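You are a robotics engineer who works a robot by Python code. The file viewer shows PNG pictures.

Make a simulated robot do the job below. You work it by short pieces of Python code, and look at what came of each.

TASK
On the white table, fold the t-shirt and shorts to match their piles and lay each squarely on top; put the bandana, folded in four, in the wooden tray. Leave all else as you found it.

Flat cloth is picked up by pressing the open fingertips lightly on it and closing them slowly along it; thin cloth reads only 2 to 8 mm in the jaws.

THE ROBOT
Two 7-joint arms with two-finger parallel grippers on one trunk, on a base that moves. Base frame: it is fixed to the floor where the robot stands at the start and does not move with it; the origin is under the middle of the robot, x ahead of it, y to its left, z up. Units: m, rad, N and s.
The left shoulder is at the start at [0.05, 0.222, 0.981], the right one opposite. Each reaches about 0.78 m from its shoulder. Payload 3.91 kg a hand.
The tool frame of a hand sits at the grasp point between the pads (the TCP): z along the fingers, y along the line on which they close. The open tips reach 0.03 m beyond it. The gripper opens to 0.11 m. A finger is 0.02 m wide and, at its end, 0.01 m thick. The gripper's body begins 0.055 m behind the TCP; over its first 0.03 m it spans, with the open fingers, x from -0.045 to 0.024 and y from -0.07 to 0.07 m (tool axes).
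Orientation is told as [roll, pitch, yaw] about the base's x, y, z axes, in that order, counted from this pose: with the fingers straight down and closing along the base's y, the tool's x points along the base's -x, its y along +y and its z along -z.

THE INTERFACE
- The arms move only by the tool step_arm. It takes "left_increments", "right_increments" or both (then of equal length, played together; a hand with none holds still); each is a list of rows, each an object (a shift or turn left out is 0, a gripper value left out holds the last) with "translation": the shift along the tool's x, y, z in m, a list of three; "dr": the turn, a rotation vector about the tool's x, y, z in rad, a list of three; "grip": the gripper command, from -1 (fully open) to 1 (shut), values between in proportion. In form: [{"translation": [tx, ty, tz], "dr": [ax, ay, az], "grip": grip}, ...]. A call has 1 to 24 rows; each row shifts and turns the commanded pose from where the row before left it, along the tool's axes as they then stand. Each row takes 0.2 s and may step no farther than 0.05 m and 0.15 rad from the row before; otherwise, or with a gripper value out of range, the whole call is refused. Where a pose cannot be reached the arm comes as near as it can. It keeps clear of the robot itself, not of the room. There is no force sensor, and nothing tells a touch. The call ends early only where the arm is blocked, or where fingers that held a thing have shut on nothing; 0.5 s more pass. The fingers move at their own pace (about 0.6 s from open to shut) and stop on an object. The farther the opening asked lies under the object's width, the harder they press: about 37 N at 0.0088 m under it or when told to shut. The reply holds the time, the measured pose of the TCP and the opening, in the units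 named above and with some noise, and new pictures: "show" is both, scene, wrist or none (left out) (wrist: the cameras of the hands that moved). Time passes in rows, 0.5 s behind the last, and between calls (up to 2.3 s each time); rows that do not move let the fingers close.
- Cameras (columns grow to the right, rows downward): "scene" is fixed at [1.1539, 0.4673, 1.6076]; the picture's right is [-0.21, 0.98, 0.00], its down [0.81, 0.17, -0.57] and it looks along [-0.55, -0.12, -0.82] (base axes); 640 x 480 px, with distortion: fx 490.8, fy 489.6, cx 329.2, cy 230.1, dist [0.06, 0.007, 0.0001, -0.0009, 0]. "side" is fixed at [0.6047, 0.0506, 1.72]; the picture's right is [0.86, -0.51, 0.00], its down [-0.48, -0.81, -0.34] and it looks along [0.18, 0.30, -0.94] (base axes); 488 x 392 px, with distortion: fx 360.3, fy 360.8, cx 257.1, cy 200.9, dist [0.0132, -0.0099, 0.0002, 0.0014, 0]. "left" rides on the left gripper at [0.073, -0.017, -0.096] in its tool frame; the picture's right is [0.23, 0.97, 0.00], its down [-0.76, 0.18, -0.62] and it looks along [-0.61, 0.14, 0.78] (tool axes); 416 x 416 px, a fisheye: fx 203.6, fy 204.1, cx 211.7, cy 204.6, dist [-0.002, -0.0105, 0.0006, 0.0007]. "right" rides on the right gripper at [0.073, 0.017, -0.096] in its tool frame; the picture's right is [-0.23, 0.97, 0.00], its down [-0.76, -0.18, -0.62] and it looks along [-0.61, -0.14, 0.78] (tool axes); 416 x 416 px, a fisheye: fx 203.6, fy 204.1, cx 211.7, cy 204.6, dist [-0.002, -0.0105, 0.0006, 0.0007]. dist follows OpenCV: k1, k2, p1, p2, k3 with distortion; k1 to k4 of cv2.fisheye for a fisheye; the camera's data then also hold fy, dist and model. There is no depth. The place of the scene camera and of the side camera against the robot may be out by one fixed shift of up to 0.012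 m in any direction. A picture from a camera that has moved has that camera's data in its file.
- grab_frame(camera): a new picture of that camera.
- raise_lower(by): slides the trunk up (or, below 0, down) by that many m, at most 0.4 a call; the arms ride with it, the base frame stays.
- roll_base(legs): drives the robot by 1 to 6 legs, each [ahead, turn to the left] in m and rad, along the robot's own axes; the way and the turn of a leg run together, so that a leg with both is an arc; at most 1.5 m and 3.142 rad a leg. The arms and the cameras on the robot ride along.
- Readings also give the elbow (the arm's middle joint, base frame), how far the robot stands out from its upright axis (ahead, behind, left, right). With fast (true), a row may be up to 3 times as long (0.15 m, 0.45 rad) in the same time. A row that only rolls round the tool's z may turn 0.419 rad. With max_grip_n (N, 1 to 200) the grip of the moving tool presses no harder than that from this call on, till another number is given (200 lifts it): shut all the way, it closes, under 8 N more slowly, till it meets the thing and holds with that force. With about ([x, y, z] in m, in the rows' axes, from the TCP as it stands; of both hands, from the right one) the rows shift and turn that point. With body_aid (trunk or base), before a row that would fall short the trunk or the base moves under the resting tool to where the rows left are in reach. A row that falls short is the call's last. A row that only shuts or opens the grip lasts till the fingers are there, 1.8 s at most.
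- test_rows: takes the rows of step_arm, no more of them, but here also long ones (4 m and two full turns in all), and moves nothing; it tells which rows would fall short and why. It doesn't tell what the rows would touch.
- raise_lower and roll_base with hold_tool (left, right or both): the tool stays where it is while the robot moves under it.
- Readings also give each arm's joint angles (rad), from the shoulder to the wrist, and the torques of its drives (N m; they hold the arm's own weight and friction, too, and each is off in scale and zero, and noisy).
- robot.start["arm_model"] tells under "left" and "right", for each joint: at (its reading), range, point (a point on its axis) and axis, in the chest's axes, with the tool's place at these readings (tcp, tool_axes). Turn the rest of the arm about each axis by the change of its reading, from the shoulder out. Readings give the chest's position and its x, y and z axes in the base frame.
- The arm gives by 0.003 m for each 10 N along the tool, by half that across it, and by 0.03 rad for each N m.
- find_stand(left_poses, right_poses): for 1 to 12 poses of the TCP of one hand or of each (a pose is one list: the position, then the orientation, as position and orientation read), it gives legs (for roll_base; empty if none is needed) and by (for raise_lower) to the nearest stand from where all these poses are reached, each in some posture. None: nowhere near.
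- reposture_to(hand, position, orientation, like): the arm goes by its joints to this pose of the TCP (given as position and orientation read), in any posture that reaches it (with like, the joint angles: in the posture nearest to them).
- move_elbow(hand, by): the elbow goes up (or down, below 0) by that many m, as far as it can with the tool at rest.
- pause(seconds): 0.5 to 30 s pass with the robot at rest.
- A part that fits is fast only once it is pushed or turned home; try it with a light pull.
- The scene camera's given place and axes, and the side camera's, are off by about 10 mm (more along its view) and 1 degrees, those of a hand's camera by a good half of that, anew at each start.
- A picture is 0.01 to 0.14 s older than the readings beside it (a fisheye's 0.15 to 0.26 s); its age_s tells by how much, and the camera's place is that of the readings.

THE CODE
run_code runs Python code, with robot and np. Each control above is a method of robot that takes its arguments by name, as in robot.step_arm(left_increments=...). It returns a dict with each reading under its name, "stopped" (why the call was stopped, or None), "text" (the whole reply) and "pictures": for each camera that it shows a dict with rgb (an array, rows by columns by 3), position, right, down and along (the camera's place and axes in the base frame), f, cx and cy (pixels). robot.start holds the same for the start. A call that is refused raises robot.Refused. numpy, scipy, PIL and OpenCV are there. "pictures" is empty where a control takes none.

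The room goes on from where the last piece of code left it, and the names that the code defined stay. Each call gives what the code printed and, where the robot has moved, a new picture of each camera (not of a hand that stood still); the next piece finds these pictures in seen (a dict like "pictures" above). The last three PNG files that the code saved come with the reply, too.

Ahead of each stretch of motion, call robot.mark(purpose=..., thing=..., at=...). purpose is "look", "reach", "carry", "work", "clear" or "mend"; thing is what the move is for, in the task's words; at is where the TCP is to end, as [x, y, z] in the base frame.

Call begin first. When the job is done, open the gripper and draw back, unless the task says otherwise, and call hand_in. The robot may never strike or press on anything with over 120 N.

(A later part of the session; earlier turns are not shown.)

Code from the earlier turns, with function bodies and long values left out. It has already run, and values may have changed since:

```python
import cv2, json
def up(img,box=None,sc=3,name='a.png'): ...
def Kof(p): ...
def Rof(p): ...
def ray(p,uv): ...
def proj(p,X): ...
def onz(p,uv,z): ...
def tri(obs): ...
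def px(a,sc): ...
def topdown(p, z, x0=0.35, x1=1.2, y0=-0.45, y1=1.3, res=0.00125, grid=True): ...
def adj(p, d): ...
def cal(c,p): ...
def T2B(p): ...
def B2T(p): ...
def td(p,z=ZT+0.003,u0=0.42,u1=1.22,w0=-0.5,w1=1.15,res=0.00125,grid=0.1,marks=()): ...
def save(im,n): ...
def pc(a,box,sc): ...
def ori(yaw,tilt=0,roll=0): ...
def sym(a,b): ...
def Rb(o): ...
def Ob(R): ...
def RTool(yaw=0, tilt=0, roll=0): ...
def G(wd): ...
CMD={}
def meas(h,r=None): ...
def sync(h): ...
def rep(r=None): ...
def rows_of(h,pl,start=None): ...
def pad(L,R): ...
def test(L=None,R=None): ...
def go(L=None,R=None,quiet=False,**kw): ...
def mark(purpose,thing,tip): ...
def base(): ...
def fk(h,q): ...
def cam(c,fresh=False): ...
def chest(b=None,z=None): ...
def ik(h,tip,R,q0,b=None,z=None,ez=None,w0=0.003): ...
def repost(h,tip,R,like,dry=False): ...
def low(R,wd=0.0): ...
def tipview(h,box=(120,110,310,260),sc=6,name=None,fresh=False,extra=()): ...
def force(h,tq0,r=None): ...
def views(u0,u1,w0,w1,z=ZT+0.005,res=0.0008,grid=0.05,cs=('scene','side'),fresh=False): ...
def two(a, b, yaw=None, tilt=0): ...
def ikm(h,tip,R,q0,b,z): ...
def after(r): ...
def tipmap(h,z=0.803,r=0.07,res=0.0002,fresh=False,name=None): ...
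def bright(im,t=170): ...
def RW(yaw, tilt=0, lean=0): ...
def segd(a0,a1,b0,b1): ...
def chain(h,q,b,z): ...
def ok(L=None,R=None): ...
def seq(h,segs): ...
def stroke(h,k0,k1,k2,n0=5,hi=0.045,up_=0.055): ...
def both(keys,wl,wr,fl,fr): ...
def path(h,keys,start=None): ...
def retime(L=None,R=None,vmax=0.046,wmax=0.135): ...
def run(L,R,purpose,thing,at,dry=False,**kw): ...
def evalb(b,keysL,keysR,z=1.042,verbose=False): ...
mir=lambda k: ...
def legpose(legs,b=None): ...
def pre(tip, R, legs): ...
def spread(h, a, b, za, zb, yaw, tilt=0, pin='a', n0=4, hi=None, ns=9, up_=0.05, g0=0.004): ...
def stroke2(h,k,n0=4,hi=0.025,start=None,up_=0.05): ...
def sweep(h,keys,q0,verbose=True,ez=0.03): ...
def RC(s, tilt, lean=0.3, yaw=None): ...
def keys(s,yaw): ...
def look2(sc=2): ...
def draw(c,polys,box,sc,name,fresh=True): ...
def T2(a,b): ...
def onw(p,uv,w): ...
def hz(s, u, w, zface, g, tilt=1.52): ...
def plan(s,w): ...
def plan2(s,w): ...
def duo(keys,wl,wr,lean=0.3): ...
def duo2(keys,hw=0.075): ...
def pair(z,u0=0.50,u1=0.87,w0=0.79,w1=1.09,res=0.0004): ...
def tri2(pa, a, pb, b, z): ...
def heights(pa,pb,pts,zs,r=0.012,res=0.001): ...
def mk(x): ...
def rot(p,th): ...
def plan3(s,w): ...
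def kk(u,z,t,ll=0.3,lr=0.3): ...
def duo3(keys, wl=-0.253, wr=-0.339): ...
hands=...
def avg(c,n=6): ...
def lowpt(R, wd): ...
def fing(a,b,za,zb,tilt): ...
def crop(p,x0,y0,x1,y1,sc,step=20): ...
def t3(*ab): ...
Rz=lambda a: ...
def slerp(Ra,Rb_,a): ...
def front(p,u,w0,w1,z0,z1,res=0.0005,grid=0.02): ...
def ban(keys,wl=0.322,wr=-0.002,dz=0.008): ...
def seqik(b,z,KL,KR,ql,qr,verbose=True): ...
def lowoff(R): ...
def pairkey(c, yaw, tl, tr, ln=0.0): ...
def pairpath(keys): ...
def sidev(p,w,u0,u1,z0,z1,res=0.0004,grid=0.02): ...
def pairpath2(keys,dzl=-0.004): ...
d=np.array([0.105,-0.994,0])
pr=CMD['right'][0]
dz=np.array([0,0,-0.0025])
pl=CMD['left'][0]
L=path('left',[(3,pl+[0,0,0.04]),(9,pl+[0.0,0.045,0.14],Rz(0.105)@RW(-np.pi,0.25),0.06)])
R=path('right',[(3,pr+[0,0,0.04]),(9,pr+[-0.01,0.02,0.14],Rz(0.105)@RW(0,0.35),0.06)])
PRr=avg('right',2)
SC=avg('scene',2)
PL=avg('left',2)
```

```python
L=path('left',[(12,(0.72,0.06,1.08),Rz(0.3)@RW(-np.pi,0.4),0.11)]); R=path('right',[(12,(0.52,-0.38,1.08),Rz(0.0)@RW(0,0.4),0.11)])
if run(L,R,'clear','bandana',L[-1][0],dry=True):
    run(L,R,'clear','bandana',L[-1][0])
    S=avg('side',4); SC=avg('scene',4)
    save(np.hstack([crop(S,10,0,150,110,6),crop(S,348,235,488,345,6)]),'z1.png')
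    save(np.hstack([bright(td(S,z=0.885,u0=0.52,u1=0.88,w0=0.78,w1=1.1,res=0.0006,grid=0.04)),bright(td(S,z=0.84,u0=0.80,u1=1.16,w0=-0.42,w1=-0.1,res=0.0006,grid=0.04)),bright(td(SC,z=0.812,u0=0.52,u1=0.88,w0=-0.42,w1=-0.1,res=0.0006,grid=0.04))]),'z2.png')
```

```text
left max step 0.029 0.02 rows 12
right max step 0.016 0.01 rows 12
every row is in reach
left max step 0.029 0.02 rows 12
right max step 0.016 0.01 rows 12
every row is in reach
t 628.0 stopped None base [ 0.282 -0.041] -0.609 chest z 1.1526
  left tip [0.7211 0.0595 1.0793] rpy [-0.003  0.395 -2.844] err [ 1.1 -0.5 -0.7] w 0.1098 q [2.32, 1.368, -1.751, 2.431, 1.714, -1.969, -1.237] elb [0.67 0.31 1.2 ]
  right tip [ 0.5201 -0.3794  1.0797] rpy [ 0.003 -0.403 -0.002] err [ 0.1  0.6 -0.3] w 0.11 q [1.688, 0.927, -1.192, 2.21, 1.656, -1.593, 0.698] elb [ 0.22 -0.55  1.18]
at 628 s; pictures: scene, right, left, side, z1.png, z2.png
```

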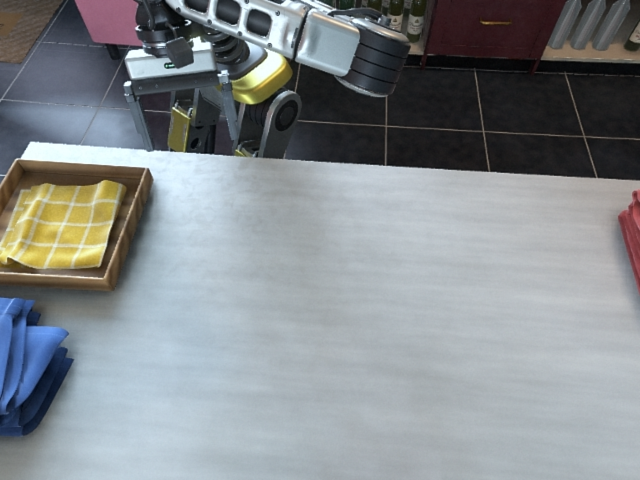

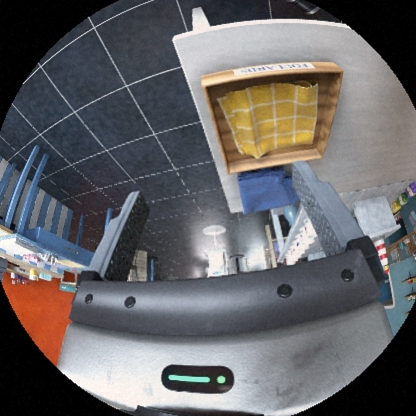

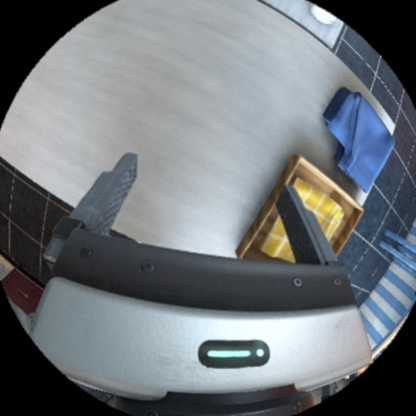

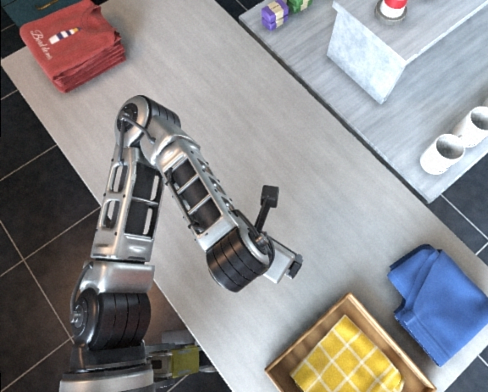

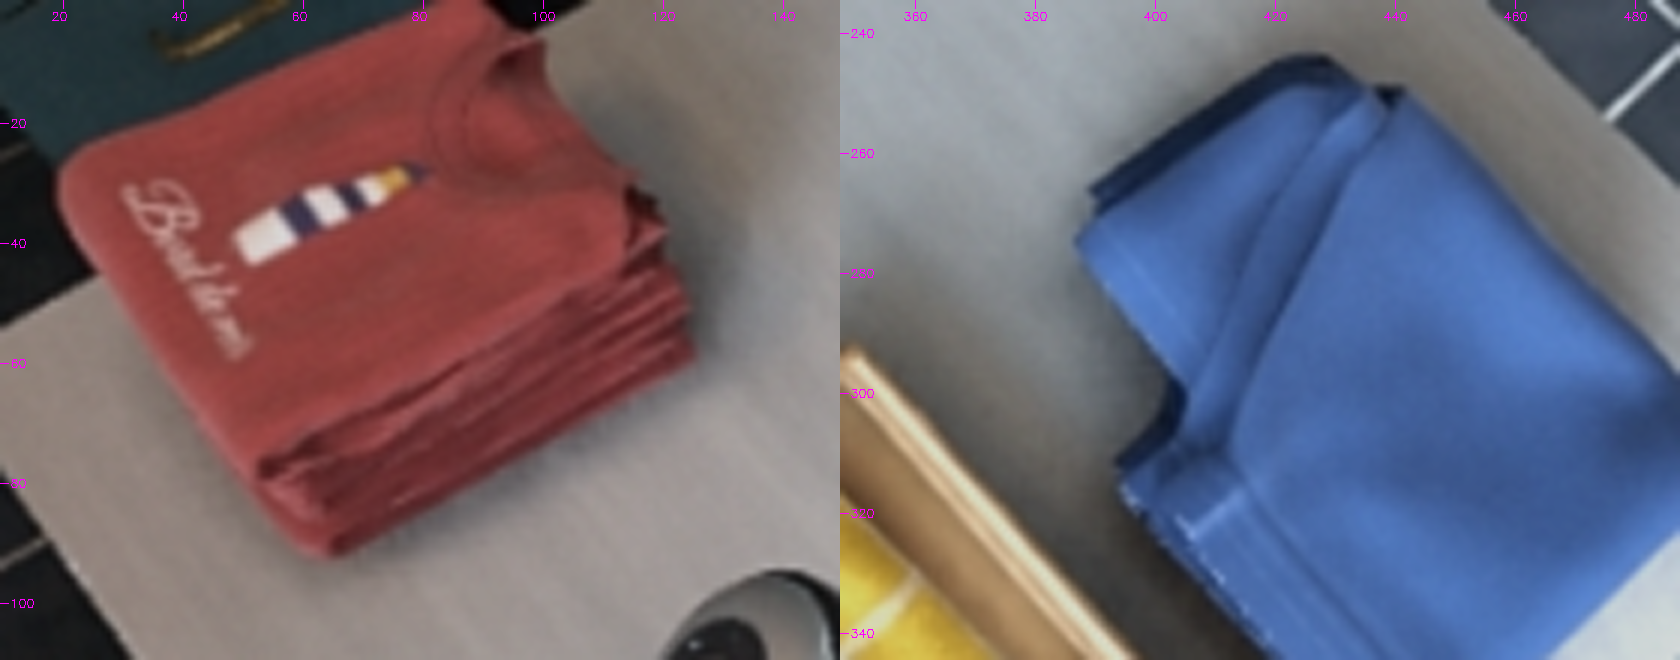

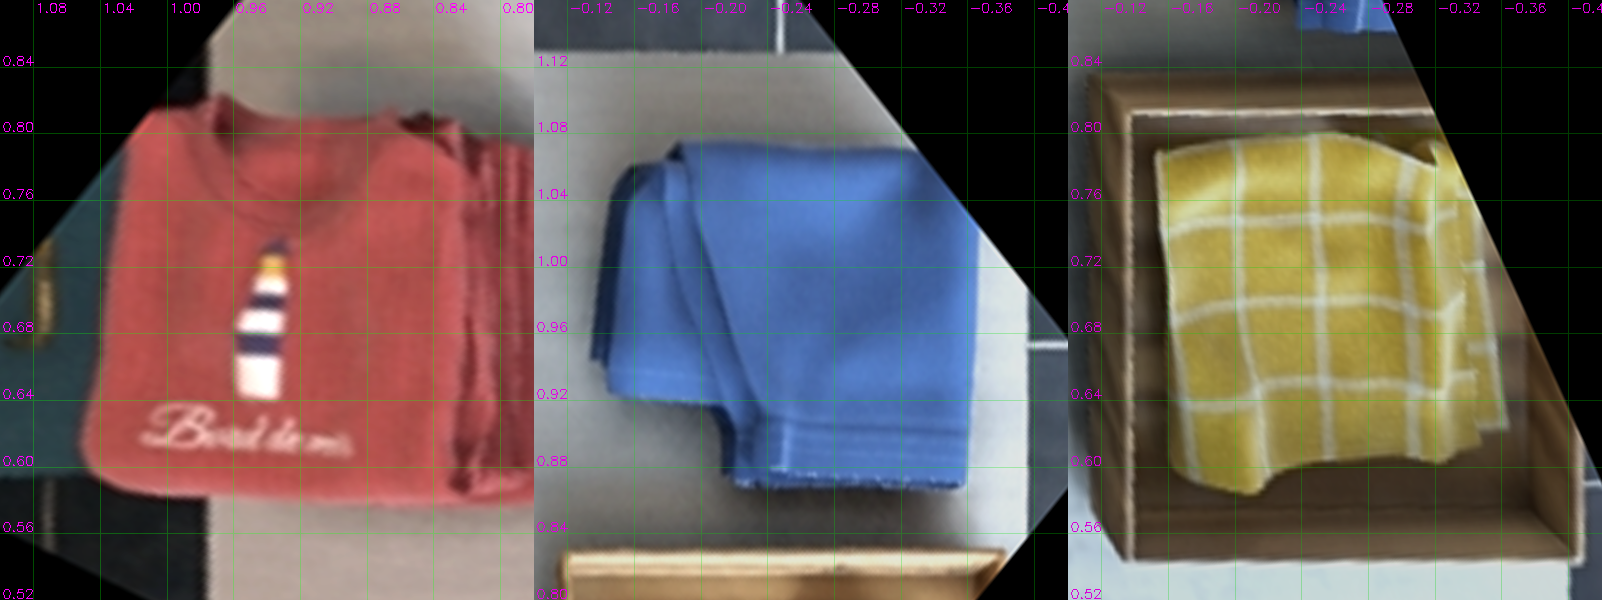

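```python
p0=robot.start['pictures']
save(np.vstack([np.hstack([p0['scene']['rgb'],SC['rgb']]),cv2.resize(np.hstack([p0['side']['rgb'],S['rgb']]),(1280,514))]),'cmp.png')
```

```text
at 628 s; pictures: cmp.png
```

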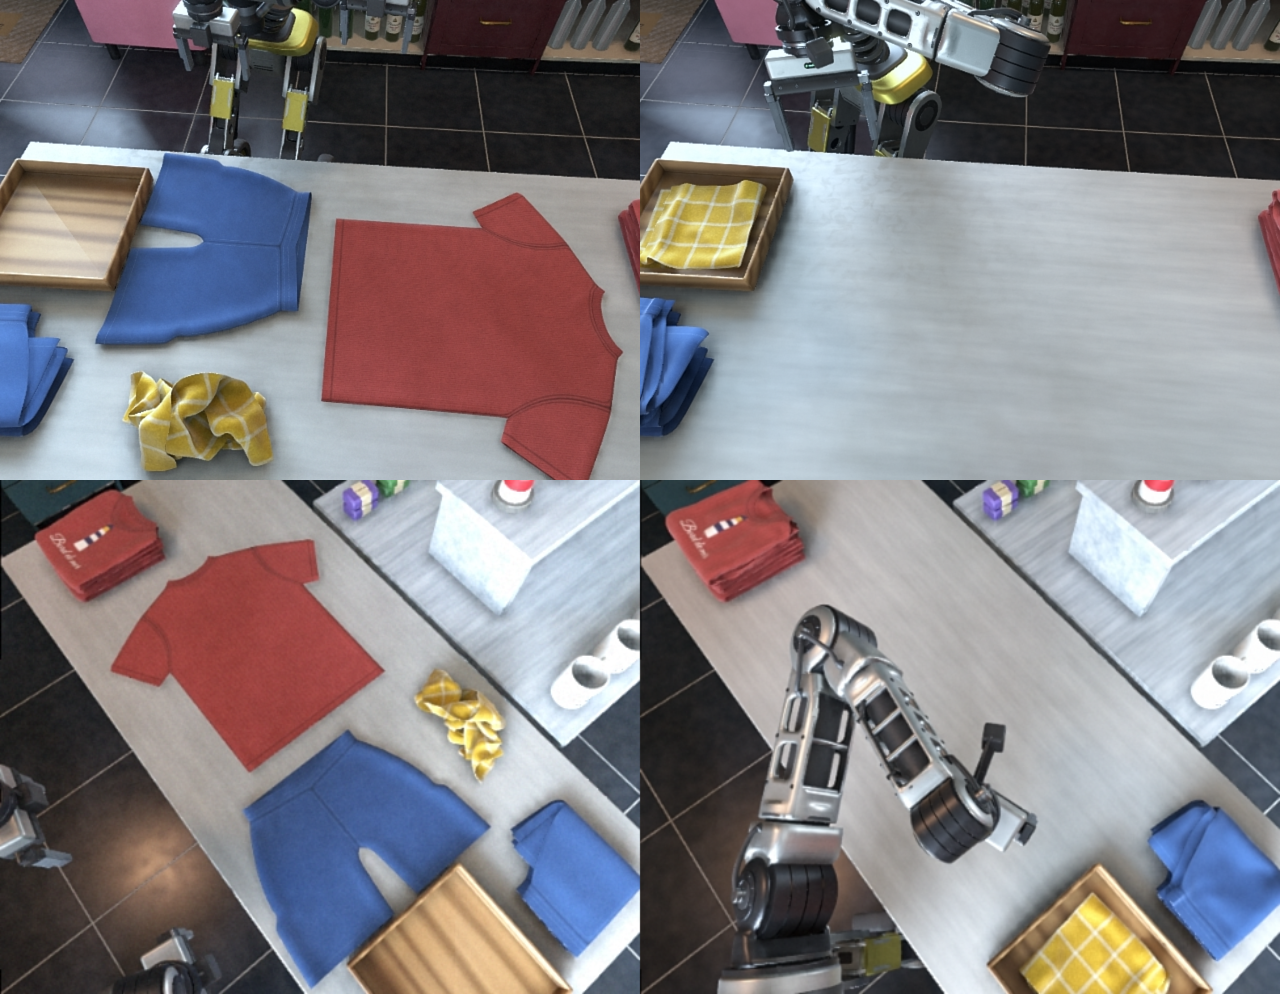

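Request:
hand_in()

```text
Handed in.
```

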